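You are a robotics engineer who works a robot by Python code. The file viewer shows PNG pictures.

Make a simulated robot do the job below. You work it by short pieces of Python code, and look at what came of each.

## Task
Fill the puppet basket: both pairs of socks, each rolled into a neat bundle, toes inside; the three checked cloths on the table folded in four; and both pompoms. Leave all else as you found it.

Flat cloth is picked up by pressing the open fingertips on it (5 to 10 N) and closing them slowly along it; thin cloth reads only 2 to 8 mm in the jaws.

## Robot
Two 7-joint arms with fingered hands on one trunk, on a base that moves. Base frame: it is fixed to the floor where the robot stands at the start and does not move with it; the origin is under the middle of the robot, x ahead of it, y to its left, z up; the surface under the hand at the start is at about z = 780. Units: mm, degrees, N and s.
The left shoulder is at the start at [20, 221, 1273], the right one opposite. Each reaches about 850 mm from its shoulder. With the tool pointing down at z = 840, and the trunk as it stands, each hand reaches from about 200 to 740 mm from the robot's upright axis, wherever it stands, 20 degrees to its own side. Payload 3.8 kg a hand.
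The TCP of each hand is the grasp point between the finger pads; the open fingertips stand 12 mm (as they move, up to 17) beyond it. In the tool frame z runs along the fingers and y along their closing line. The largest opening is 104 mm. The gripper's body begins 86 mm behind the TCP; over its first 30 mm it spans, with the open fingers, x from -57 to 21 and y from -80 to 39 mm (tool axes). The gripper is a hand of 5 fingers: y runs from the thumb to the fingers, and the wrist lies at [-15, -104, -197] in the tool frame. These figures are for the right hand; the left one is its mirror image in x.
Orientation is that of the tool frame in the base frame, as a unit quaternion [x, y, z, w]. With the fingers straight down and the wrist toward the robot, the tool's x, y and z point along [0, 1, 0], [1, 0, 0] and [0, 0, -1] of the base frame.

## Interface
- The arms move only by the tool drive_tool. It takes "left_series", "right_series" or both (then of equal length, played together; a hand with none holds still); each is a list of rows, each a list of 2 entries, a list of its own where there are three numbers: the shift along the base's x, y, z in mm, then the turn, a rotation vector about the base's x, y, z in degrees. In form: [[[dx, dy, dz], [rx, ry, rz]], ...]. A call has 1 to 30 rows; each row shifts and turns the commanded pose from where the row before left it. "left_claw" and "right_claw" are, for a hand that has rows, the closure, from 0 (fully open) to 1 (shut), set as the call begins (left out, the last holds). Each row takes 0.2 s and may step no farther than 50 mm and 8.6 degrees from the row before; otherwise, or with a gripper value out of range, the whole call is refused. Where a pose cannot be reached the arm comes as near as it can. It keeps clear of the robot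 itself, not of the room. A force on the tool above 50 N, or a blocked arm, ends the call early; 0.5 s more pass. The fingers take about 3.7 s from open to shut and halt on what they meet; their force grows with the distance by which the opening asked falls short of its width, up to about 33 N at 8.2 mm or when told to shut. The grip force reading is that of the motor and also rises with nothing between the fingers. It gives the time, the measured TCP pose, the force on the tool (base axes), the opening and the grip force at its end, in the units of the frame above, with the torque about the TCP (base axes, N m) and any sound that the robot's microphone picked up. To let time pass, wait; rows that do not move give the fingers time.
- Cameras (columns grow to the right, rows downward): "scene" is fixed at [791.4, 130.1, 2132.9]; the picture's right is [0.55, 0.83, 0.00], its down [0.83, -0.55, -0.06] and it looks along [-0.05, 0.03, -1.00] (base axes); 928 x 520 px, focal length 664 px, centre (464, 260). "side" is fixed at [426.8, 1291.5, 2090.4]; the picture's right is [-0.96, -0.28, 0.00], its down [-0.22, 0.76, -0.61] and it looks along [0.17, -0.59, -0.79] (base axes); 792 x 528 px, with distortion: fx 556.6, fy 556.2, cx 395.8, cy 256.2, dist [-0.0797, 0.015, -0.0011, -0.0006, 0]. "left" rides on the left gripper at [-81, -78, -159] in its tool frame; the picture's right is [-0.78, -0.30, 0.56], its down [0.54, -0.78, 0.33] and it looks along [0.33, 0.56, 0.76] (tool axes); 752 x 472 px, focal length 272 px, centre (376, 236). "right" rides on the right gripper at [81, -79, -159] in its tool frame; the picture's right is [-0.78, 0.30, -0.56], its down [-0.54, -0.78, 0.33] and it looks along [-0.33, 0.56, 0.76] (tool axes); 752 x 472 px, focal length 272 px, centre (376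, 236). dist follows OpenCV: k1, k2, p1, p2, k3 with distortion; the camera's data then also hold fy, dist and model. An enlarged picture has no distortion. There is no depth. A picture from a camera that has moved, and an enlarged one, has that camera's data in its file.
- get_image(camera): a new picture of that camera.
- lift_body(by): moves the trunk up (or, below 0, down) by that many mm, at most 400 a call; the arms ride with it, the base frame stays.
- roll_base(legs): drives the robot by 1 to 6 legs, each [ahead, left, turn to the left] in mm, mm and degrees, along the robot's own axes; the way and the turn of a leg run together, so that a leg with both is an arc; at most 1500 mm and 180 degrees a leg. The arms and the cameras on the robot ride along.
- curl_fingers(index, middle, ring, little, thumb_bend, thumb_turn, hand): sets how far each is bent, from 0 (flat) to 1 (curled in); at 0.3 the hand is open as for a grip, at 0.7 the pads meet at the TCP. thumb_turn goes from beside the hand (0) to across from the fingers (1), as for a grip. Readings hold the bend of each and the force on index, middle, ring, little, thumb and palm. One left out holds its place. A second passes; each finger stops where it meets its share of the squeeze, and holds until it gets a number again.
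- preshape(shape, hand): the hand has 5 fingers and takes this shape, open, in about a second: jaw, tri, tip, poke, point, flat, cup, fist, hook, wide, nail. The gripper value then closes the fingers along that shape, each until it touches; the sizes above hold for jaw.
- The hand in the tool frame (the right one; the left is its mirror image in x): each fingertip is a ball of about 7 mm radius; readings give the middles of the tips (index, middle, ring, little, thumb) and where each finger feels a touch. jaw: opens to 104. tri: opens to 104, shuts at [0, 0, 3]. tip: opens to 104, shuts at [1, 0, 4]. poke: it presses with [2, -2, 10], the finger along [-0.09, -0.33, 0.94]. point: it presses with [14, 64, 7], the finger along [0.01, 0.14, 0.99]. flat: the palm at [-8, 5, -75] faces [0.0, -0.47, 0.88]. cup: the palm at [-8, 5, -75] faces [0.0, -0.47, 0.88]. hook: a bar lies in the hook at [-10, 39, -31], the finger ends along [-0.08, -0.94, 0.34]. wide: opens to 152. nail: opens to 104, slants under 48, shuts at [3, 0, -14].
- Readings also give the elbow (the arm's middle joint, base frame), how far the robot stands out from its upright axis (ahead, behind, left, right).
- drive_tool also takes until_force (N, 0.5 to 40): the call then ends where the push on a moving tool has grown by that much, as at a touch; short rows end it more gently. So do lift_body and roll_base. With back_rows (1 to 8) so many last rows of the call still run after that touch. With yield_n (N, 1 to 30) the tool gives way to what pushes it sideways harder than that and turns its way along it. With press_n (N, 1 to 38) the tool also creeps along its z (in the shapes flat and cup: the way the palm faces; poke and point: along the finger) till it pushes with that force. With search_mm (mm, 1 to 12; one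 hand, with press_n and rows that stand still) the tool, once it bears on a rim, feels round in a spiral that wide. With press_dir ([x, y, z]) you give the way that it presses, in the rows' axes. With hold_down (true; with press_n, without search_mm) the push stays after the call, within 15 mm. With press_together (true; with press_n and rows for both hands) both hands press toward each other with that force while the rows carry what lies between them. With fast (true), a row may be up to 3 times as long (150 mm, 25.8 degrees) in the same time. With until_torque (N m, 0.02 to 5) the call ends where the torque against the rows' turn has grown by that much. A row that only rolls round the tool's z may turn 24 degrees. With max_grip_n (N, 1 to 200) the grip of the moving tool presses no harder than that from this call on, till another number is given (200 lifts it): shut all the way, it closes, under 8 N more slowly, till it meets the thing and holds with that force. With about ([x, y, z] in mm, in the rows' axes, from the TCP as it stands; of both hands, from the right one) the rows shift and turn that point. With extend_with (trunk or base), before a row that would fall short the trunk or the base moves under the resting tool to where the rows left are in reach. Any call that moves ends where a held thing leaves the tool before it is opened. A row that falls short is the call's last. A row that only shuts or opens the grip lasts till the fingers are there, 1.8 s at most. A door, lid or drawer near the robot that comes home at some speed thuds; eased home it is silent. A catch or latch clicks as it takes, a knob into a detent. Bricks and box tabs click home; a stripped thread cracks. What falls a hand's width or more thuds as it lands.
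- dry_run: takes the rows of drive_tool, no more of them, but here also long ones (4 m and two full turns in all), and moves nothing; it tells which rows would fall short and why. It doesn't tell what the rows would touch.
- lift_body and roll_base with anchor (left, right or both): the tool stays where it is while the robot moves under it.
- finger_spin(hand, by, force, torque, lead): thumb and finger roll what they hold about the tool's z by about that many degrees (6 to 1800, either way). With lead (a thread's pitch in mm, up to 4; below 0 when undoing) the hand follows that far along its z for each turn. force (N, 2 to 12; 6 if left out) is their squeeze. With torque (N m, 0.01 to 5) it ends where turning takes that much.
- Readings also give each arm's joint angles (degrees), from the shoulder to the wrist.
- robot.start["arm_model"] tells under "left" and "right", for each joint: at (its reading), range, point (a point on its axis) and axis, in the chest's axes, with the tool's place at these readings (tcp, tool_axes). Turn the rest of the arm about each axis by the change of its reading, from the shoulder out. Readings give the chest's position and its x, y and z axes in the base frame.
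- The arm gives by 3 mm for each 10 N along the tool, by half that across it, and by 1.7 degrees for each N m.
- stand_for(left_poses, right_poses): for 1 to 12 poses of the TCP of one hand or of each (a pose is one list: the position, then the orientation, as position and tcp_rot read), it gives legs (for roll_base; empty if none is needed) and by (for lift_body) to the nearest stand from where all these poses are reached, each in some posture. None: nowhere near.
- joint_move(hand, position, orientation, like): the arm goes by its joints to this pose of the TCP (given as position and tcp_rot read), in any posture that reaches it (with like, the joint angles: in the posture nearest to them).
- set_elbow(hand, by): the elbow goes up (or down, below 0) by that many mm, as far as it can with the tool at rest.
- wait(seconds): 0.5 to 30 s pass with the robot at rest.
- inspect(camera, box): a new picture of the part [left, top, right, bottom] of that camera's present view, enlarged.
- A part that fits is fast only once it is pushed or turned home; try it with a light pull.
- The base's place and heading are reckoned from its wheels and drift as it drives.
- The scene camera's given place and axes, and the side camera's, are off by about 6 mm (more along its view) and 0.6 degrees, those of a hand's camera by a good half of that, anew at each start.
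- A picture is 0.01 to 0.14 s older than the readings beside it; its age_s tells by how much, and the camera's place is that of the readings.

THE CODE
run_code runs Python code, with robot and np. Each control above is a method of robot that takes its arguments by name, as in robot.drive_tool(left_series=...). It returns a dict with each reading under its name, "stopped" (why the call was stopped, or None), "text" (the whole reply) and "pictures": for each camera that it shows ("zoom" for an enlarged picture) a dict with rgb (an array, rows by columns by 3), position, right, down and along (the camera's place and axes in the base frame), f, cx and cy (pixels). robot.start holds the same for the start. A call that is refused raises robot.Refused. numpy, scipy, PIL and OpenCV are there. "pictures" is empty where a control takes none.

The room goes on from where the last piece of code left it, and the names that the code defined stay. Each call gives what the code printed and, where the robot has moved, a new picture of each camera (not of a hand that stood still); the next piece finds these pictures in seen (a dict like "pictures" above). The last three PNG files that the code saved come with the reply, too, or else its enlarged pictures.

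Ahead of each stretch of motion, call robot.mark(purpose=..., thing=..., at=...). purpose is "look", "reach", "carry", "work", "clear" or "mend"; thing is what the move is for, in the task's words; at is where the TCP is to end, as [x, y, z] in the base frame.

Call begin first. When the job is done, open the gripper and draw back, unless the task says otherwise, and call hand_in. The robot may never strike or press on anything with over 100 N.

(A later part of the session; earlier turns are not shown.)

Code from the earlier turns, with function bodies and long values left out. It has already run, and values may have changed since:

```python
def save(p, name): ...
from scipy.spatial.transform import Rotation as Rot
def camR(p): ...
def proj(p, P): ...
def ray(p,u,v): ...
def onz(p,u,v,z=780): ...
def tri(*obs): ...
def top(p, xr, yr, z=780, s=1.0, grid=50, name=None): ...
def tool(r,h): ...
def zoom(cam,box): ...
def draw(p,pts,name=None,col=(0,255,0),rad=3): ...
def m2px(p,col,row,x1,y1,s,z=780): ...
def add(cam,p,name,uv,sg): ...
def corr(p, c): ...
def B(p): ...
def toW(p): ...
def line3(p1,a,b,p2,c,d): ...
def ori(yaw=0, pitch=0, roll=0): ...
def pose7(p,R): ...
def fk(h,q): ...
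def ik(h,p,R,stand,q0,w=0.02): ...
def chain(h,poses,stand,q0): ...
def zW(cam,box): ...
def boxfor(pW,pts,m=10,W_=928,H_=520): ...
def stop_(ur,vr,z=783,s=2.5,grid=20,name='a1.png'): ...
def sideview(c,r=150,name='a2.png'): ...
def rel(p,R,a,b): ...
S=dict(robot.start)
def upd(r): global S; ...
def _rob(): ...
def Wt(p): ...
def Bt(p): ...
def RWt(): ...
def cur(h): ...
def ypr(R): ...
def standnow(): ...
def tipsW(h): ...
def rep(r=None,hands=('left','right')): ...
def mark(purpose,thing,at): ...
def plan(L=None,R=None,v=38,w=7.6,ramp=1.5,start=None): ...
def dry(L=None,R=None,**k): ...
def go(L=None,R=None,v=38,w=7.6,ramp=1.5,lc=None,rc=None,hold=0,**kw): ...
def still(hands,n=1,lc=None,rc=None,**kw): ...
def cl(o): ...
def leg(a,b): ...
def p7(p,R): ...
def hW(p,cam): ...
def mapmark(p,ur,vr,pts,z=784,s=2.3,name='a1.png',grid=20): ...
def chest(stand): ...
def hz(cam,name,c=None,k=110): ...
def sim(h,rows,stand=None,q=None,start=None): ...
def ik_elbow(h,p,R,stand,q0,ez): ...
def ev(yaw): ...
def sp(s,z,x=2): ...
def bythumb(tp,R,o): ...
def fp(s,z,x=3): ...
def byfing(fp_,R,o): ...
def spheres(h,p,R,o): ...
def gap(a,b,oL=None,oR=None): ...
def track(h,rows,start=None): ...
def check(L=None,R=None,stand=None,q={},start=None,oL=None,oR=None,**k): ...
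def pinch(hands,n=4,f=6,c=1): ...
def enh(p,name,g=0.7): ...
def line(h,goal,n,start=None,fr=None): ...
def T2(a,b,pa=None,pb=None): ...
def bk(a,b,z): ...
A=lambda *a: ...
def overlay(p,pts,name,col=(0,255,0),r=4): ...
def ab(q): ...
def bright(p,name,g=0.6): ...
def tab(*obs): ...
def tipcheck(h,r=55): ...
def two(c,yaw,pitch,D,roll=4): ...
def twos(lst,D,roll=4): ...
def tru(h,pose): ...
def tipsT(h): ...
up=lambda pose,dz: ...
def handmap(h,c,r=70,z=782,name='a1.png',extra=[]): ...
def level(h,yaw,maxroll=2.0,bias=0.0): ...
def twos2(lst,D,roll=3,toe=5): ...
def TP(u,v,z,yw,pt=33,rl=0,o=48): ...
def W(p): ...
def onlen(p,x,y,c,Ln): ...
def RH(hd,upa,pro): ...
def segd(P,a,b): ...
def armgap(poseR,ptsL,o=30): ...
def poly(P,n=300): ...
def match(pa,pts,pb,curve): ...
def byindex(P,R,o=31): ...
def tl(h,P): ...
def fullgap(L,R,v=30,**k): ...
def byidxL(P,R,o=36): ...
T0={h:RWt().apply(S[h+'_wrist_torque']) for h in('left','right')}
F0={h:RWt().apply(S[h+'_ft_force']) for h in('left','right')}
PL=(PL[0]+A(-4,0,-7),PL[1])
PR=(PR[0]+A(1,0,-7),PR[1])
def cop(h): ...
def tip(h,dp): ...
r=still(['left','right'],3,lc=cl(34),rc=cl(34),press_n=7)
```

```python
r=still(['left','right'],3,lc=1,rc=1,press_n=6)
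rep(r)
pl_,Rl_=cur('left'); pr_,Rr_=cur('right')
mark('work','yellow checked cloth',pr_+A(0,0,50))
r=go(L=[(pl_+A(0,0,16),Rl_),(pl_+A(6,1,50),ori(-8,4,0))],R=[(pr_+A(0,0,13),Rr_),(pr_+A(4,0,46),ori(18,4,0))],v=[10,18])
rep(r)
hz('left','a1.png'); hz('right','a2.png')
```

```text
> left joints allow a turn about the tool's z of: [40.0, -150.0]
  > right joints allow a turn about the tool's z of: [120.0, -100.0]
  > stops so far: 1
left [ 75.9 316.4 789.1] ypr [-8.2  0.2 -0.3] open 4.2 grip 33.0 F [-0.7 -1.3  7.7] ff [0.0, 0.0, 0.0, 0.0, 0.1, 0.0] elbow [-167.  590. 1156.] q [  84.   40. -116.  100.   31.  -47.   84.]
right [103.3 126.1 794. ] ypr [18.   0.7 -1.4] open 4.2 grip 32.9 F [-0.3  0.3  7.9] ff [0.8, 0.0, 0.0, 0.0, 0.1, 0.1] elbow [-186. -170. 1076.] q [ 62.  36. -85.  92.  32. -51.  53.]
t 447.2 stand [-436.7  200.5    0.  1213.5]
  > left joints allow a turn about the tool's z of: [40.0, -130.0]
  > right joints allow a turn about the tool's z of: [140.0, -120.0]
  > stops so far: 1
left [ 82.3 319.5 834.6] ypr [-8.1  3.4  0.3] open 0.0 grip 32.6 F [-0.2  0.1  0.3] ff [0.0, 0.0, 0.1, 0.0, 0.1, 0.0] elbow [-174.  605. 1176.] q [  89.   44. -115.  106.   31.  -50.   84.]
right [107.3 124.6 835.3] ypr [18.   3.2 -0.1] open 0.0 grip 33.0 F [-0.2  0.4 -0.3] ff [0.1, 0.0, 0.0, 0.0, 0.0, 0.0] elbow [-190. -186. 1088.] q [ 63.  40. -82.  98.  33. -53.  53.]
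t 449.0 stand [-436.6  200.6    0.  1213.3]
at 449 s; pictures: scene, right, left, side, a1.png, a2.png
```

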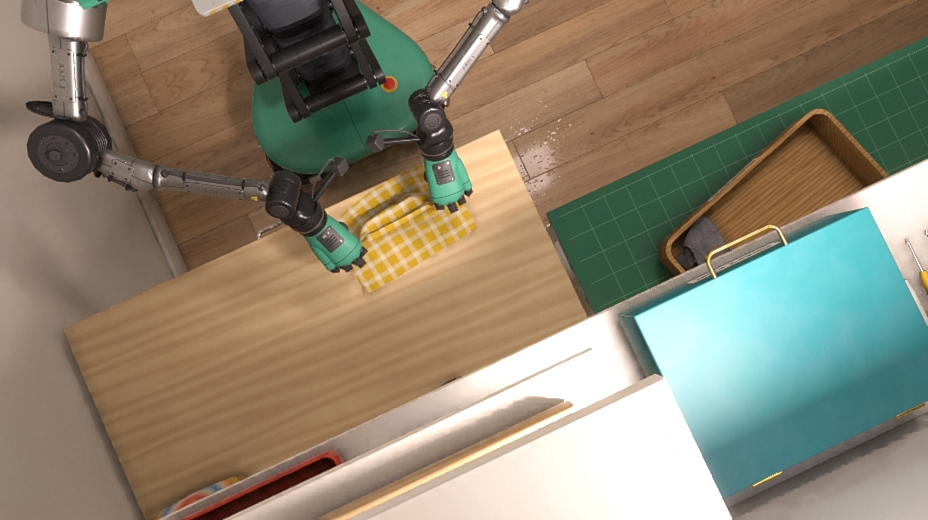

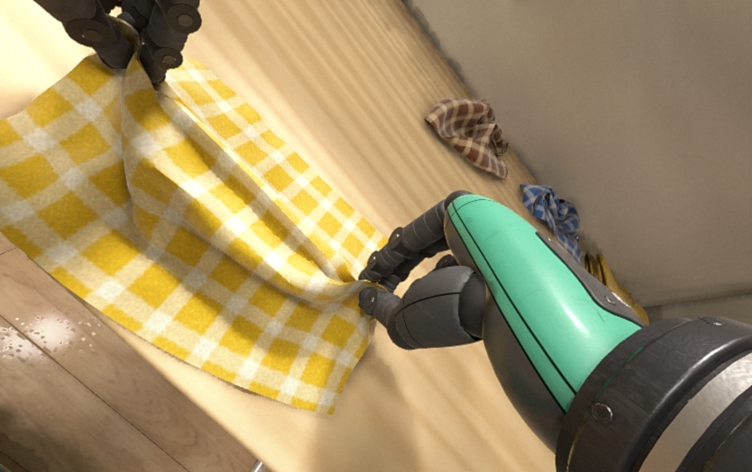

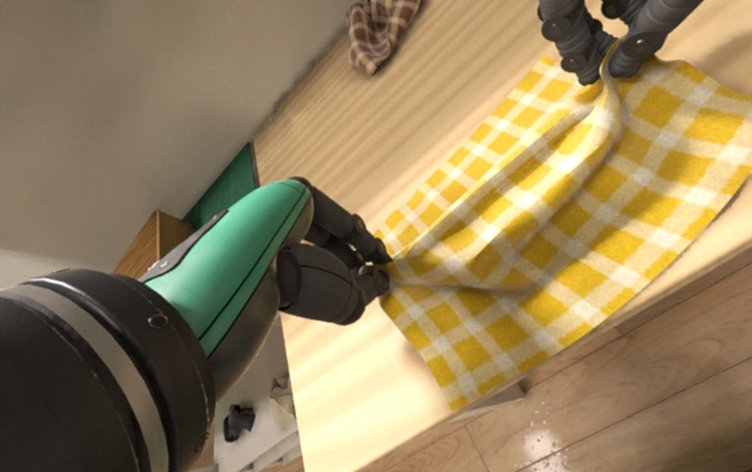

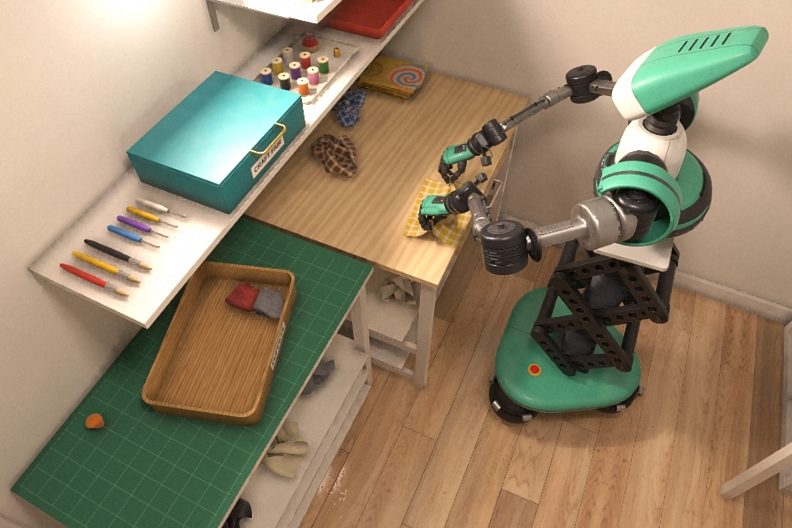

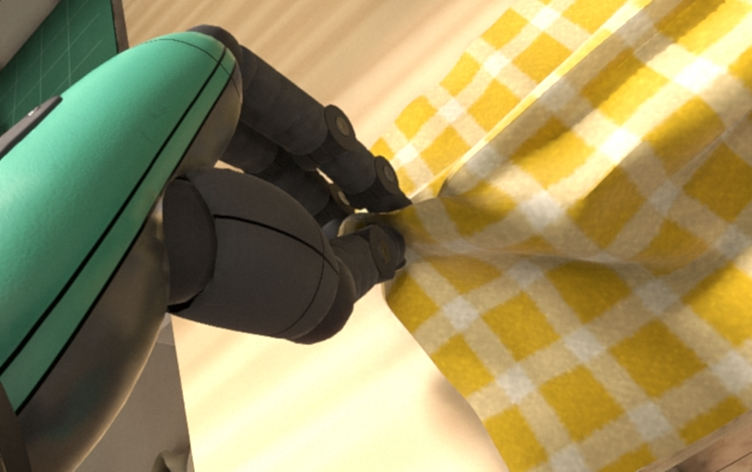

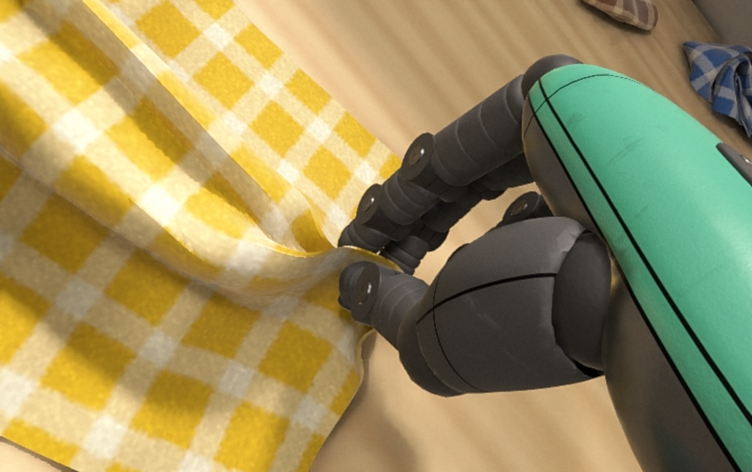

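```python
Lw=[(A(110,322,880),ori(-8,8,0)),(A(170,324,912),ori(-8,12,-1)),(A(232,325,912),ori(-7,14,-1))]
Rw=[(A(128,124,882),ori(15,8,0)),(A(180,124,915),ori(12,12,1)),(A(236,124,915),ori(9,14,1))]
print(check(L=Lw,R=Rw,v=24))
mark('work','yellow checked cloth',Rw[-1][0])
r=go(L=Lw,R=Rw,v=22)
rep(r)
pS=sideview(A(230,220,850),r=170,name='a1.png')
ps=stop_((120,340),(60,400),s=3,z=860,name='a3.png')
```

```text
left 10 rows err 0.0 0.0 elbow v min 565.0 z min 1178.0 wrist v min 350.0 z min 1031.0 cam z min 994.0   
   q min [  90.   35. -114.   82.   31.  -51.   74.] max [  95.   46. -110.  108.   39.  -38.   84.] end [  93.   35. -110.   82.   39.  -38.   74.]
right 10 rows err 0.0 0.0 elbow v min -189.0 z min 1090.0 wrist v min 75.0 z min 1032.0 cam z min 996.0   
   q min [ 64.  29. -81.  78.  31. -56.  54.] max [ 71.  41. -77. 101.  33. -49.  56.] end [ 71.  29. -77.  78.  31. -49.  54.]
hand gap 30
True
  > left joints allow a turn about the tool's z of: [20.0, -100.0]
  > right joints allow a turn about the tool's z of: [90.0, -30.0]
  > stops so far: 1
left [231.5 325.1 912. ] ypr [-6.8 14.1 -1.1] open 0.0 grip 33.0 F [-0.7 -1.3 -0.3] ff [0.0, 0.0, 0.0, 0.0, 0.0, 0.0] elbow [-145.  565. 1195.] q [  93.   35. -110.   82.   39.  -38.   75.]
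right [235.8 124.6 914.6] ypr [ 9.  14.2  0.8] open 0.0 grip 33.0 F [ 0.1  0.7 -0.3] ff [0.0, 0.0, 0.0, 0.0, 0.0, 0.0] elbow [-151. -139. 1110.] q [ 71.  29. -77.  78.  31. -49.  55.]
t 452.0 stand [-436.6  200.6    0.  1213.8]
at 452 s; pictures: scene, right, left, side, a1.png, a3.png
```

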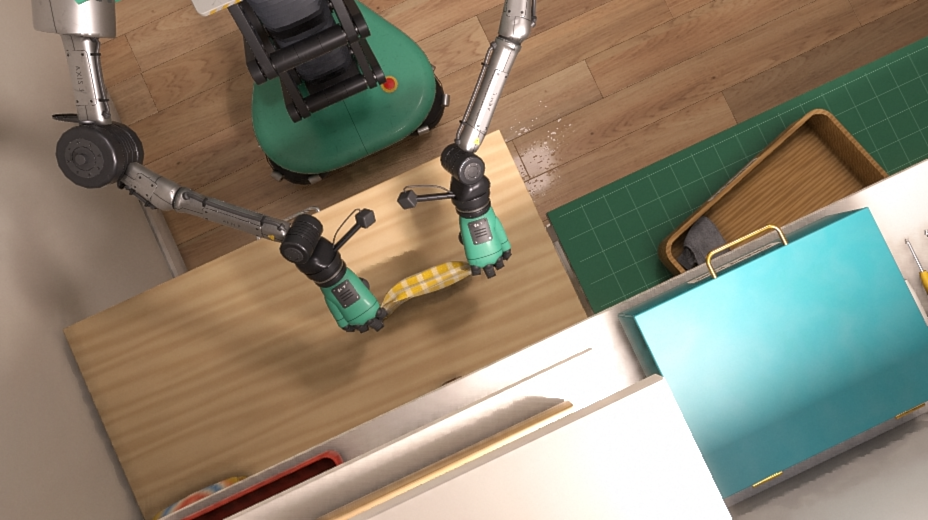

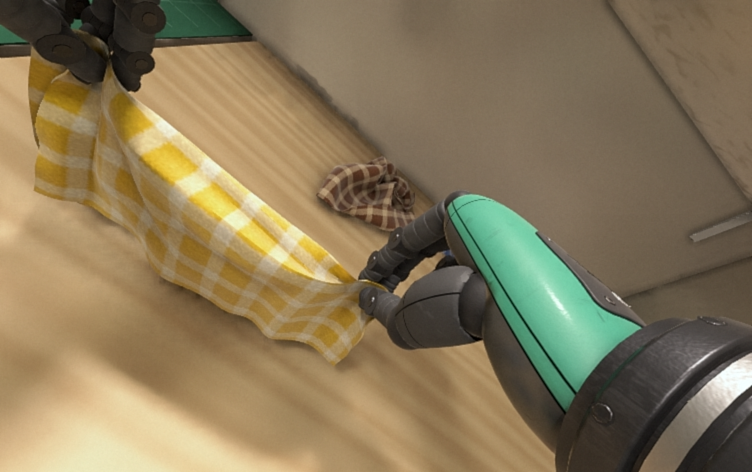

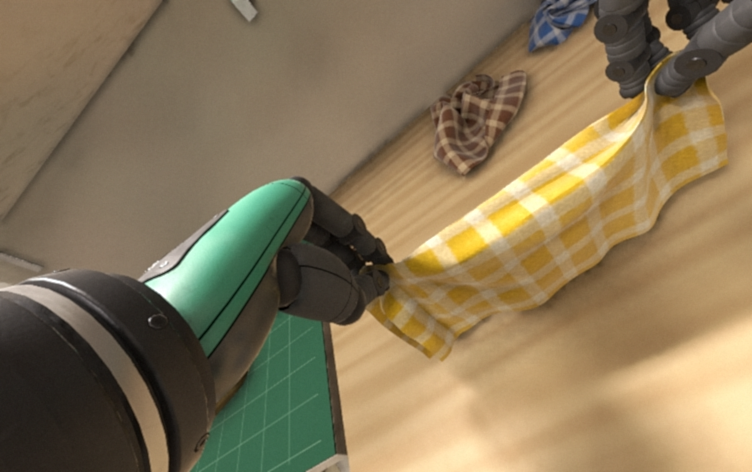

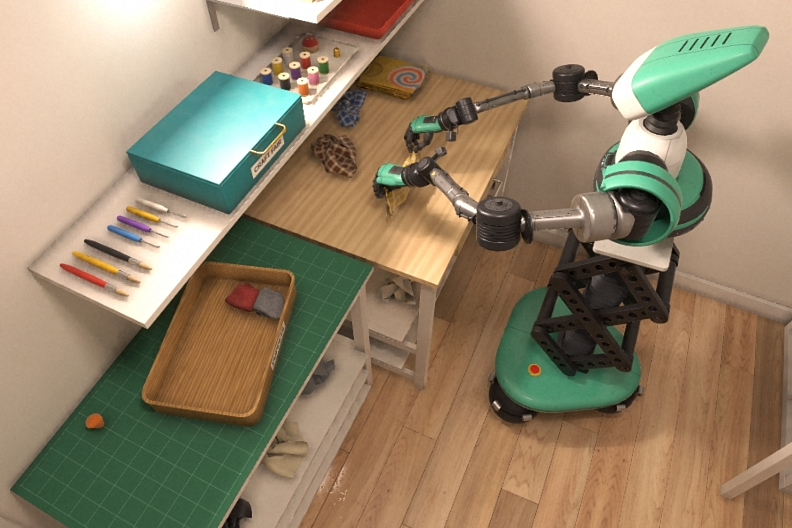

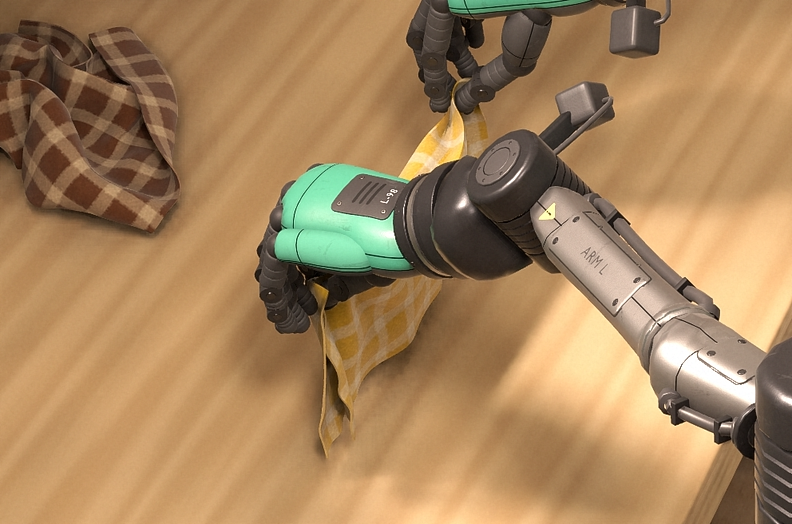

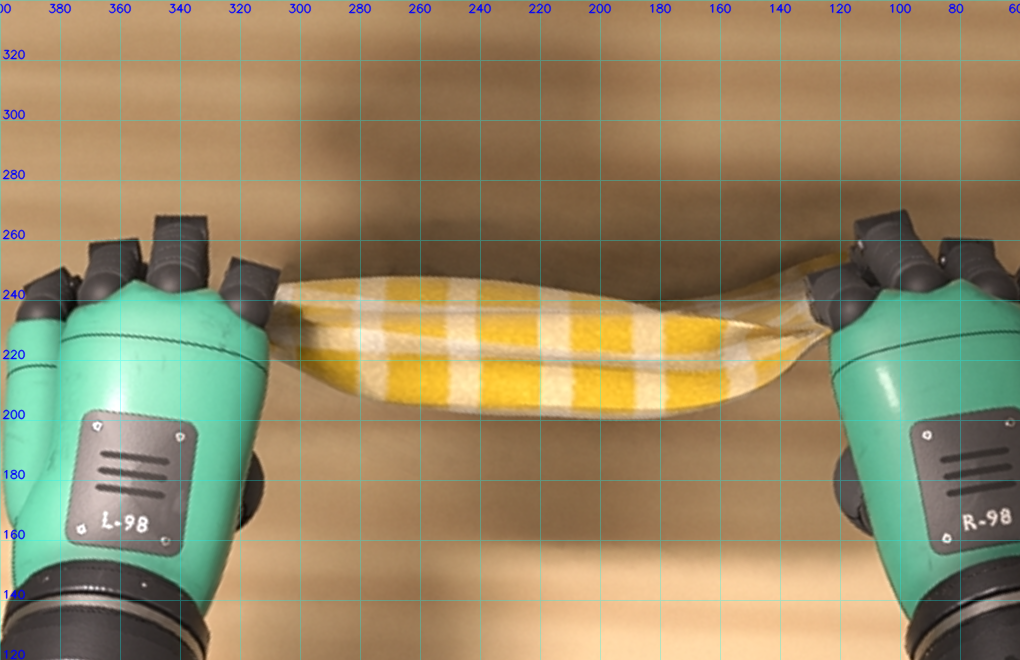

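```python
path=[(228,893,16),(205,866,20),(172,834,25),(138,808,30),(112,798,32)]
Lw=[(A(u_,325,z_),ori(-6,pt,-1)) for u_,z_,pt in path]
Rw=[(A(u_+4,124.6,z_+3.5),ori(7,pt,1)) for u_,z_,pt in path]
print(check(L=Lw,R=Rw,v=18))
mark('work','yellow checked cloth',Rw[-1][0])
r=go(L=Lw,R=Rw,v=18)
rep(r)
pS=sideview(A(170,220,800),r=170,name='a1.png')
ps=stop_((40,300),(60,400),s=3,z=785,name='a3.png')
```

```text
left 12 rows err 0.0 0.0 elbow v min 565.0 z min 1091.0 wrist v min 360.0 z min 910.0 cam z min 892.0   
   q min [  65.   35. -110.   82.  -26.  -55.   76.] max [  92.   45. -106.  100.   37.  -38.  115.] end [  65.   45. -107.  100.  -26.  -55.  115.]
right 12 rows err 0.0 0.0 elbow v min -178.0 z min 1018.0 wrist v min 83.0 z min 913.0 cam z min 896.0   
   q min [ 42.  29. -77.  78. -28. -50.  56.] max [ 70.  38. -77.  97.  29. -47.  93.] end [ 42.  38. -77.  97. -28. -50.  93.]
hand gap 24
True
  > left joints allow a turn about the tool's z of: [320.0, -170.0]
  > right joints allow a turn about the tool's z of: [160.0, -330.0]
  > stops so far: 1
left [112.  324.9 798.5] ypr [-5.9 32.1 -1. ] open 0.0 grip 32.9 F [-1.  -1.8 -0.9] ff [0.0, 0.0, 0.0, 0.0, 0.0, 0.1] elbow [-209.  607. 1089.] q [  64.   45. -105.  100.  -26.  -54.  114.]
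right [115.6 124.7 801.9] ypr [ 7.  31.9  1.2] open 0.0 grip 33.0 F [-0.1  0.6 -0.2] ff [0.0, 0.1, 0.0, 0.1, 0.0, 0.0] elbow [-247. -178. 1018.] q [ 41.  38. -77.  98. -28. -50.  93.]
t 455.0 stand [-436.6  200.6    0.  1214.2]
at 455 s; pictures: scene, right, left, side, a1.png, a3.png
```

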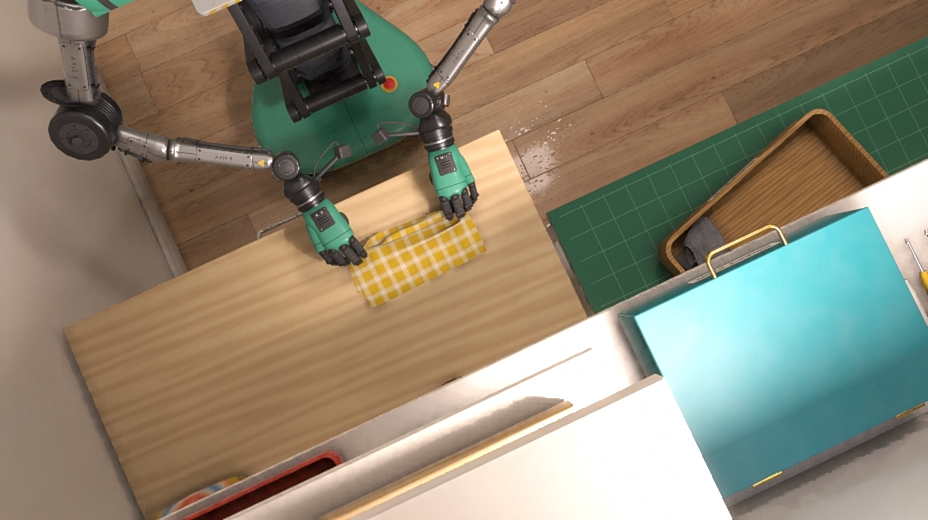

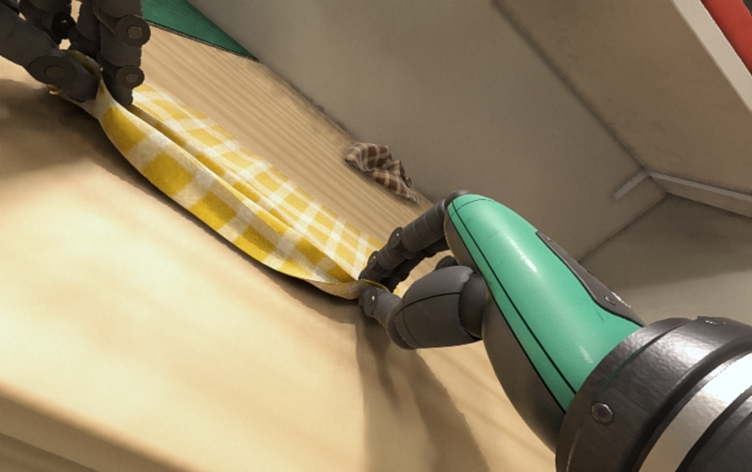

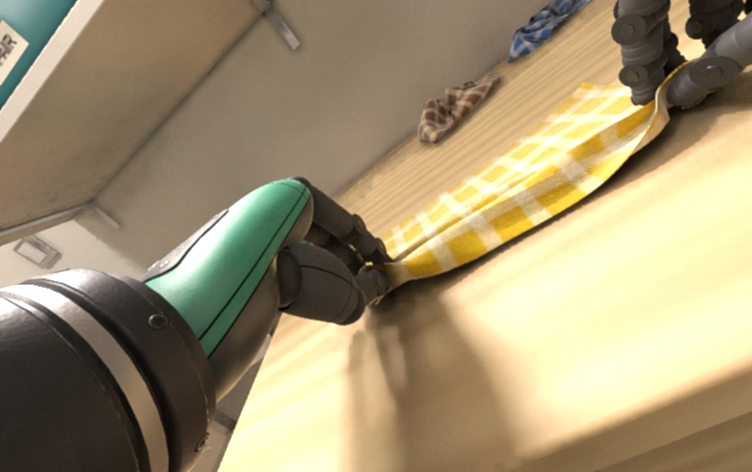

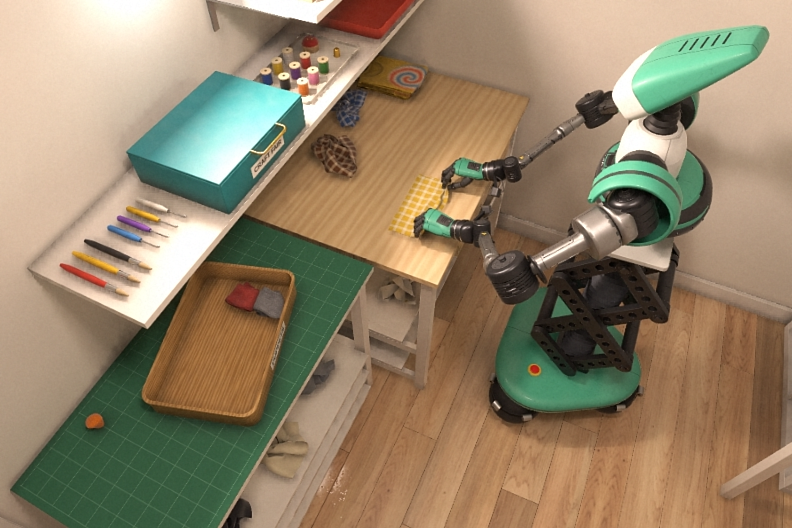

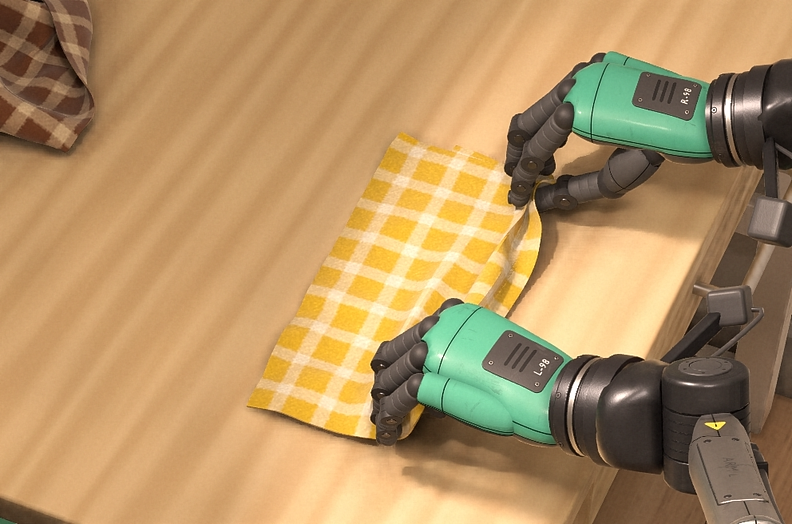

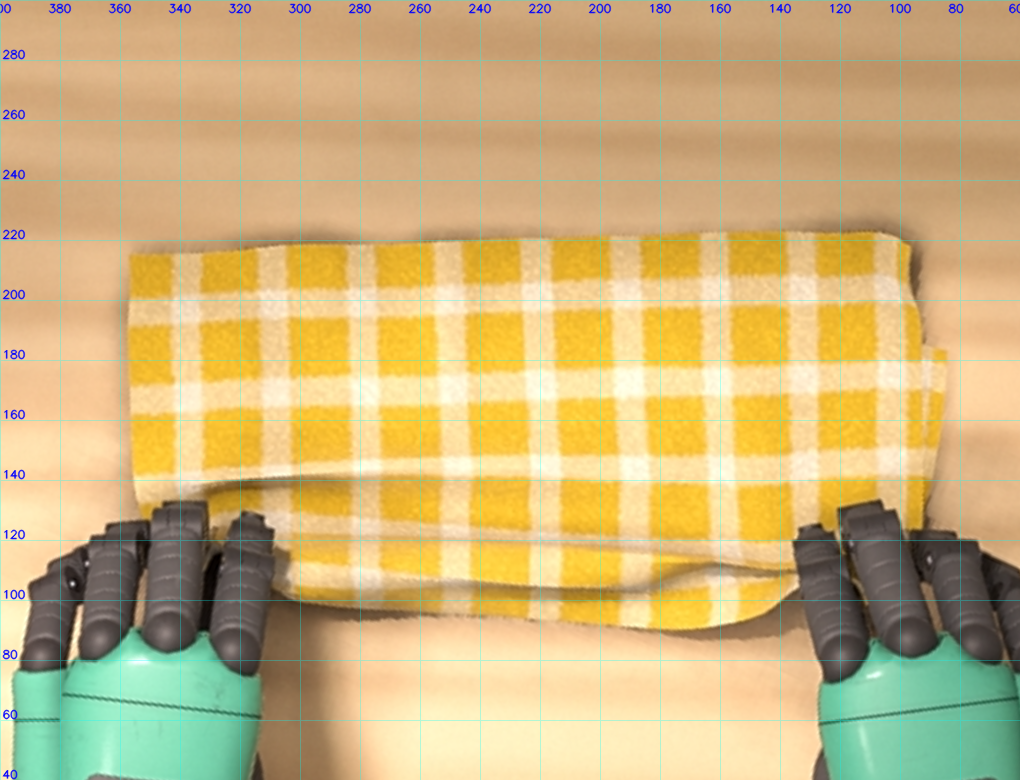

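```python
pS=sideview(A(165,350,790),r=70,name='a1.png')
pS=sideview(A(150,100,790),r=70,name='a2.png')
hz('right','a3.png',c=(330,260),k=80)
```

```text
at 455 s; pictures: a1.png, a2.png, a3.png
```

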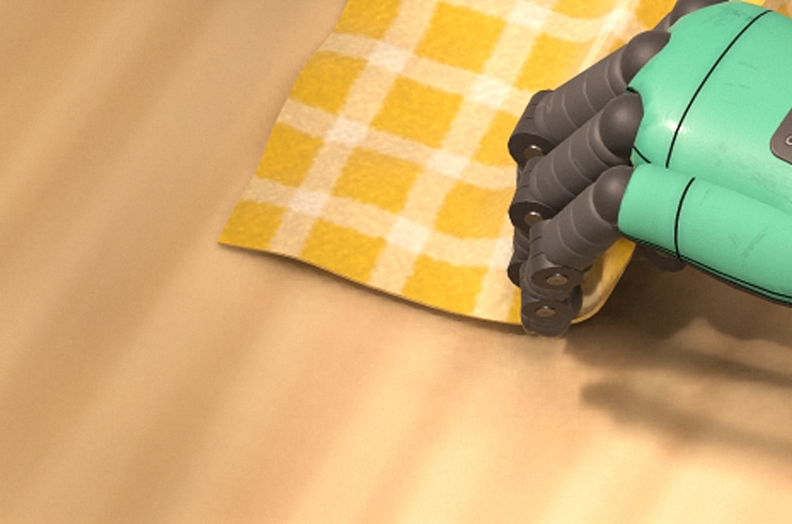

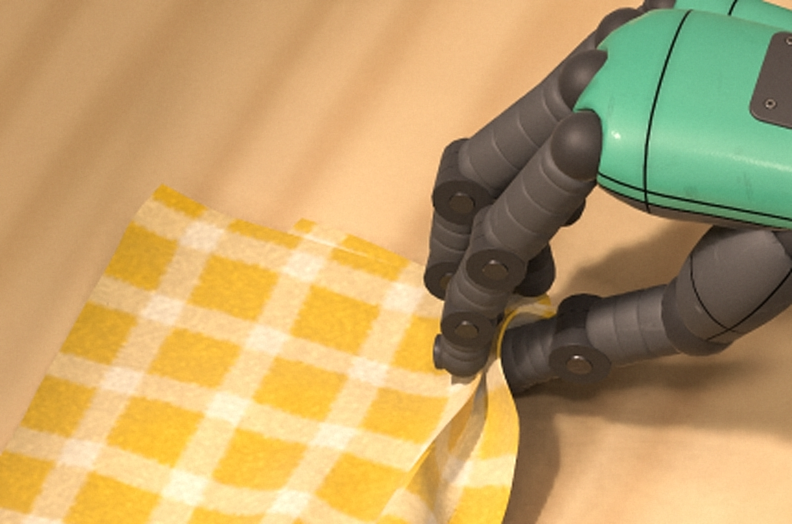

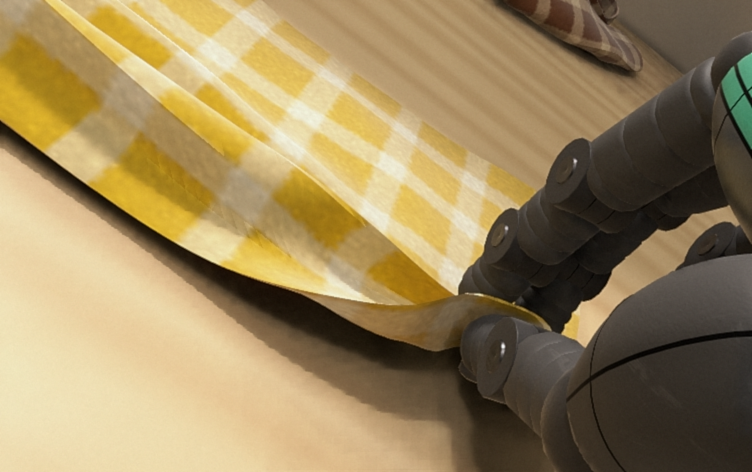

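```python
Lw=[(A(118,325,850),ori(-7,22,-1)),(A(122,325,918),ori(-9,2,-2))]
Rw=[(A(122,124.6,853),ori(8,22,1)),(A(126,124.6,921),ori(10,2,2))]
print(check(L=Lw,R=Rw,v=22))
mark('mend','yellow checked cloth',Rw[-1][0])
r=go(L=Lw,R=Rw,v=22)
rep(r)
pS=sideview(A(122,340,860),r=90,name='a1.png')
pR=hW(zoom('right',[0,20,440,400]),'right'); save(pR,'a2.png')
pL=hW(zoom('left',[330,20,752,400]),'left'); save(pL,'a3.png')
```

```text
left 7 rows err 0.0 0.0 elbow v min 610.0 z min 1094.0 wrist v min 363.0 z min 921.0 cam z min 903.0   
   q min [  66.   45. -106.  101.  -23.  -54.   66.] max [  93.   49. -105.  107.   50.  -49.  112.] end [  93.   47. -105.  103.   50.  -51.   66.]
right 7 rows err 0.0 0.0 elbow v min -190.0 z min 1022.0 wrist v min 82.0 z min 925.0 cam z min 907.0   
   q min [ 43.  38. -76.  99. -25. -67.  53.] max [ 67.  41. -72. 105.  40. -50.  90.] end [ 67.  38. -72. 100.  40. -67.  53.]
hand gap 32
True
  > left joints allow a turn about the tool's z of: [30.0, -150.0]
  > right joints allow a turn about the tool's z of: [130.0, -130.0]
  > stops so far: 1
left [122.7 324.7 918.4] ypr [-9.   2.2 -1.9] open 0.0 grip 32.6 F [-0.1  0.1  0.1] ff [0.0, 0.1, 0.1, 0.0, 0.1, 0.0] elbow [-178.  612. 1207.] q [  96.   46. -108.  103.   51.  -50.   67.]
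right [126.2 124.7 921.1] ypr [10.2  2.   1.9] open 0.0 grip 33.4 F [-0.2  0.3 -0.4] ff [0.1, 0.1, 0.0, 0.1, 0.1, 0.0] elbow [-176. -181. 1107.] q [ 68.  38. -73. 100.  40. -66.  54.]
t 457.1 stand [-436.6  200.6    0.  1212.7]
at 458 s; pictures: scene, right, left, side, a1.png, a2.png, a3.png
```

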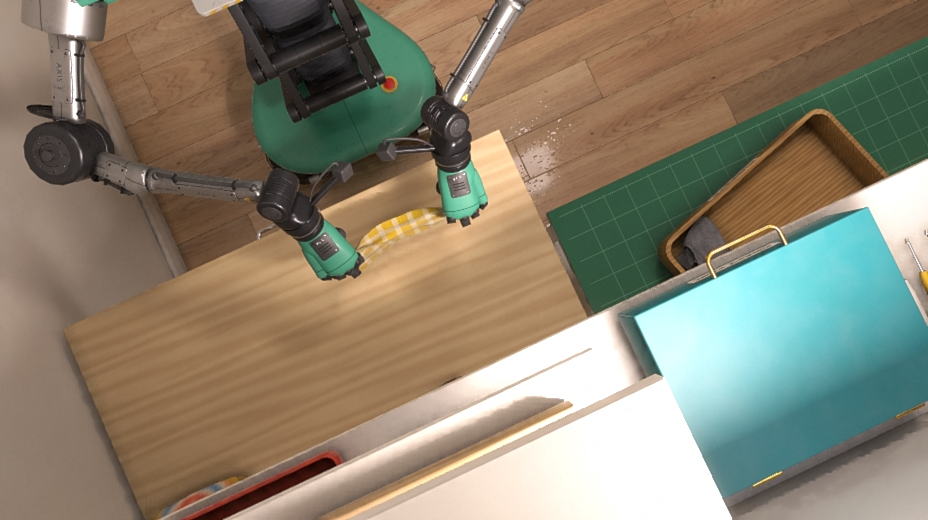

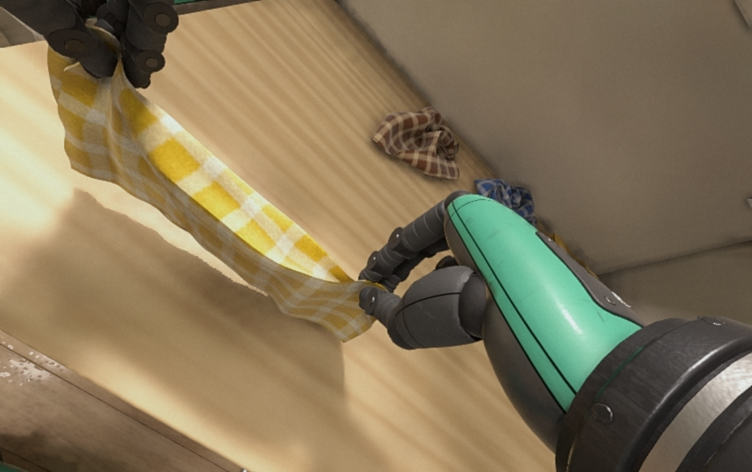

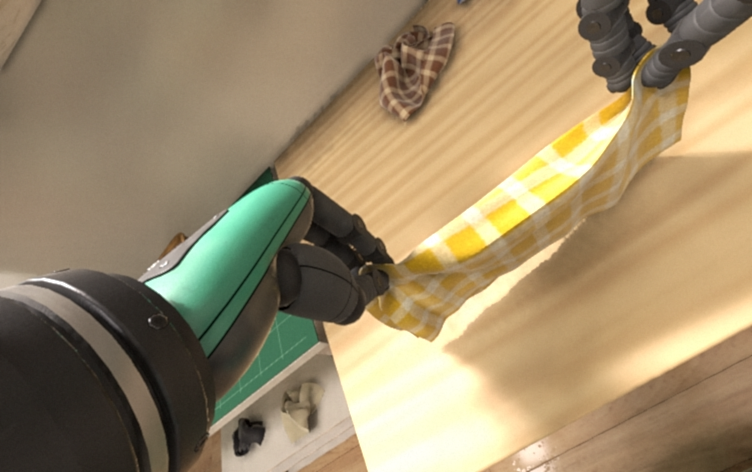

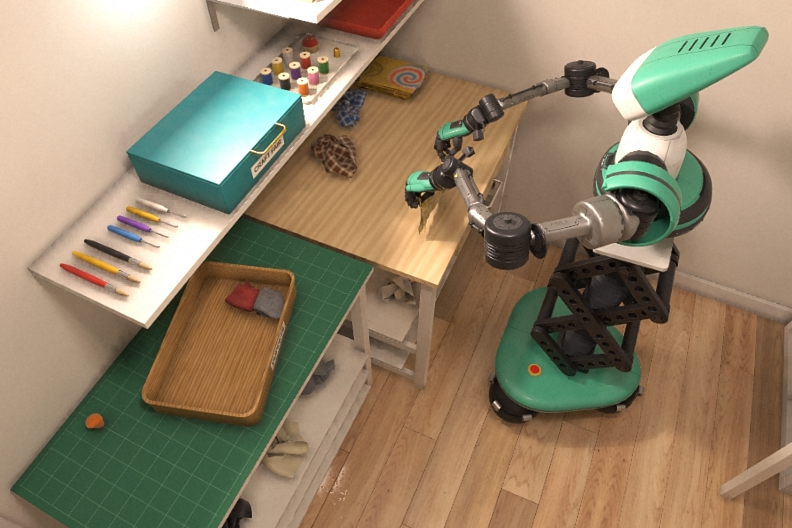

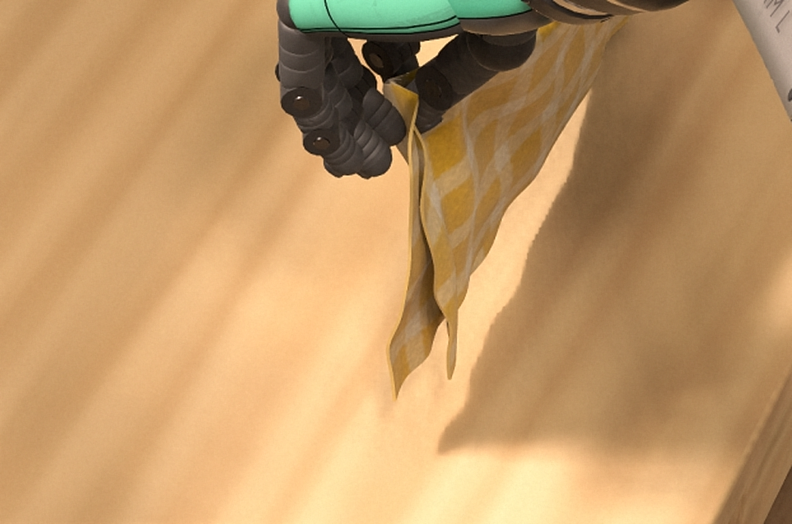

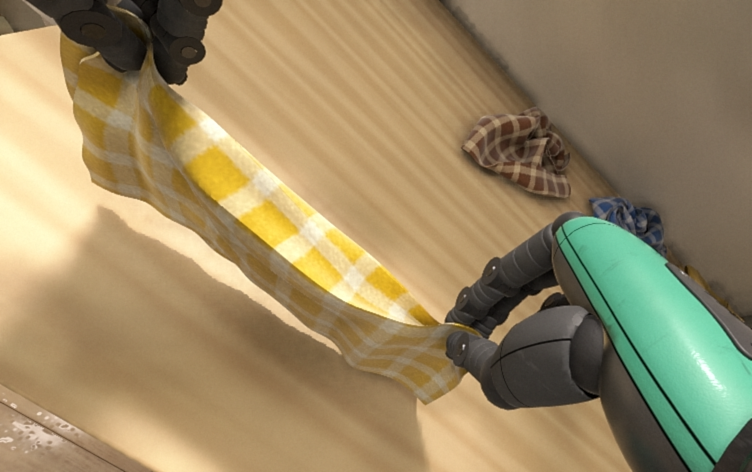

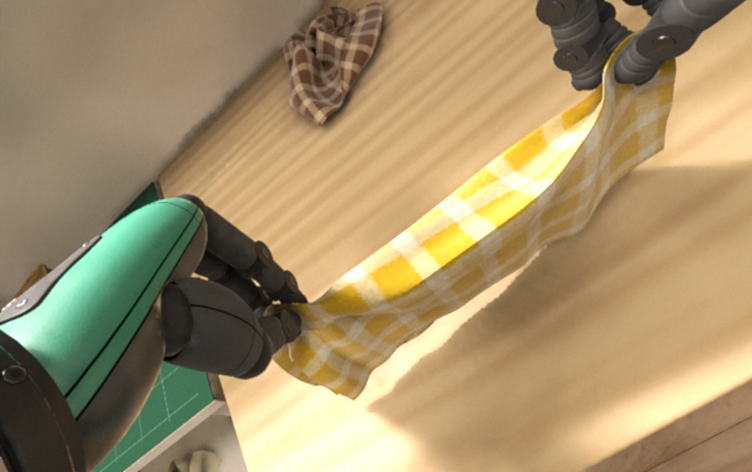

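```python
path=[(106,903,0),(110,886,-3),(130,860,-8),(160,830,-14),(192,808,-19),(216,799,-22)]
Lw=[(A(u_,325,z_),ori(-10,pt,-3)) for u_,z_,pt in path]
Rw=[(A(u_+4,124.6,z_+3.5),ori(11,pt,3)) for u_,z_,pt in path]
print(check(L=Lw,R=Rw,v=16)); dry(L=Lw,R=Rw,v=16)
```

```text
left 13 rows err 3.4 1.4 elbow v min 390.0 z min 1120.0 wrist v min 354.0 z min 1020.0 cam z min 980.0   
   q min [  78.   -0. -109.   11.   51.  -56.    3.] max [ 96.  47. -96. 105.  94. -47.  67.] end [ 78.  -0. -96.  11.  94. -56.   3.]
right 13 rows err 7.7 3.0 elbow v min -185.0 z min 1092.0 wrist v min 80.0 z min 1024.0 cam z min 983.0   
   q min [ 66.  -5. -74.  11.  40. -67.   6.] max [ 75.  40. -70. 102.  67. -57.  54.] end [ 75.  -5. -71.  11.  67. -57.   6.]
hand gap 14
True
dry 13 rows: left hand would fall short: row 13 (row 13: the arm is stretched; short by 7.0 mm and 1.0 degrees; the last pose is in reach with the trunk moved by -100.0 mm; with extend_with the robot looks for a place from which the rows are in reach)
right hand would fall short: row 12, 13 (row 12: the arm is stretched; short by 8.0 mm and 1.0 degrees; the last pose is in reach with the trunk moved by -150.0 mm; with extend_with the robot looks for a place from which the rows are in reach)
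left fingertips at the last pose, as now bent (base frame): [[750.0, 188.0, 791.0], [753.0, 207.0, 793.0], [754.0, 22
at 459 s; pictures: scene, side
```

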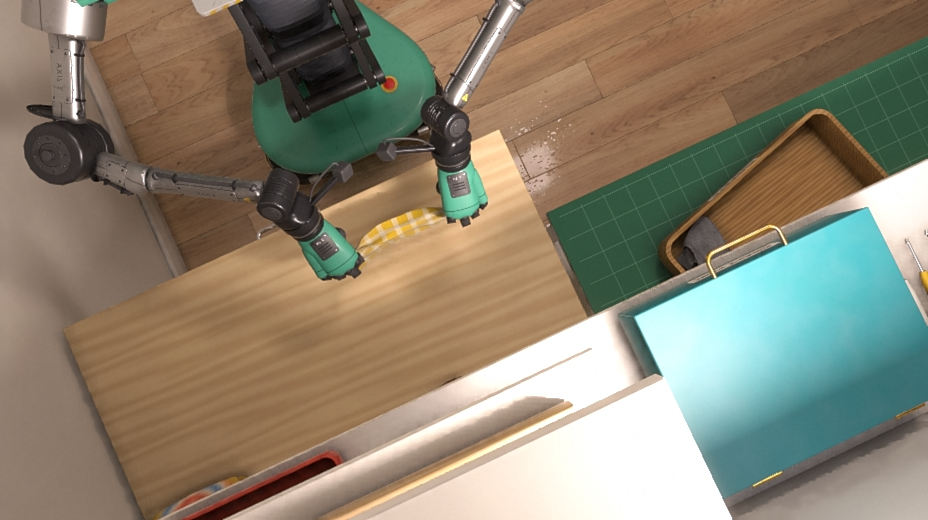

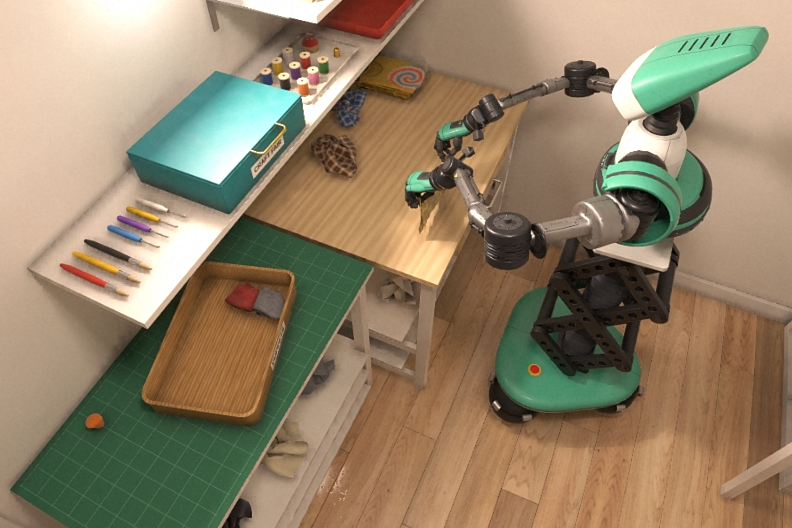

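```python
mark('work','yellow checked cloth',A(220,125,802))
r=upd(robot.roll_base(legs=[[125,0,0]],anchor='both')); rep(r)
vL=cur('left')[0][1]; vR=cur('right')[0][1]
path=[(120,903,0),(128,886,-3),(148,860,-8),(178,830,-14),(210,808,-19),(236,799,-22)]
Lw=[(A(u_,vL,z_),ori(-10,pt,-4)) for u_,z_,pt in path]
Rw=[(A(u_+4,vR,z_+3.5),ori(11,pt,4)) for u_,z_,pt in path]
ok=check(L=Lw,R=Rw,v=16)
if ok:
    r=go(L=Lw,R=Rw,v=16); rep(r)
pS=sideview(A(180,220,800),r=170,name='a1.png')
ps=stop_((60,320),(60,400),s=3,z=785,name='a3.png')
```

```text
> stops so far: 1
left [121.9 325.2 917.5] ypr [-8.9  1.9 -2. ] open 0.0 grip 33.1 F [-0.2 -0.3  0.1] ff [0.0, 0.0, 0.0, 0.0, 0.0, 0.1] elbow [-104.  658. 1200.] q [  94.   59. -109.  131.   37.  -61.   80.]
right [126.3 124.9 920. ] ypr [10.2  2.1  1.9] open 0.0 grip 33.0 F [-0.   0.2 -0.6] ff [0.0, 0.0, 0.1, 0.0, 0.0, 0.0] elbow [ -95. -224. 1102.] q [ 61.  50. -75. 128.  32. -76.  68.]
t 462.3 stand [-3.0720e+02  2.0050e+02  2.0000e-01  1.2145e+03]
left 13 rows err 0.0 0.0 elbow v min 549.0 z min 1154.0 wrist v min 358.0 z min 1020.0 cam z min 981.0   
   q min [  84.   31. -111.   74.   37.  -60.   41.] max [  93.   60. -107.  131.   79.  -50.   80.] end [  84.   31. -107.   74.   79.  -52.   41.]
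right 13 rows err 0.0 0.0 elbow v min -227.0 z min 1078.0 wrist v min 77.0 z min 1023.0 cam z min 984.0   
   q min [ 60.  25. -76.  71.  32. -75.  37.] max [ 65.  50. -75. 128.  58. -68.  68.] end [ 65.  25. -75.  71.  58. -68.  37.]
hand gap 20
  > left joints allow a turn about the tool's z of: [60.0, -80.0]
  > right joints allow a turn about the tool's z of: [70.0, -60.0]
  > stops so far: 1
left [235.7 324.9 799.1] ypr [-10.1 -21.9  -3.9] open 0.0 grip 33.2 F [0.5 1.2 0.7] ff [0.0, 0.0, 0.0, 0.1, 0.0, 0.1] elbow [ -17.  545. 1155.] q [  84.   30. -107.   73.   80.  -52.   40.]
right [239.7 125.  803.2] ypr [ 11.3 -21.9   4.2] open 0.0 grip 33.1 F [-0.1  0.2 -0.5] ff [0.1, 0.0, 0.0, 0.0, 0.1, 0.0] elbow [ -30. -112. 1081.] q [ 65.  24. -75.  69.  58. -68.  36.]
t 465.6 stand [-3.0720e+02  2.0050e+02  2.0000e-01  1.2149e+03]
at 466 s; pictures: scene, right, left, side, a1.png, a3.png
```

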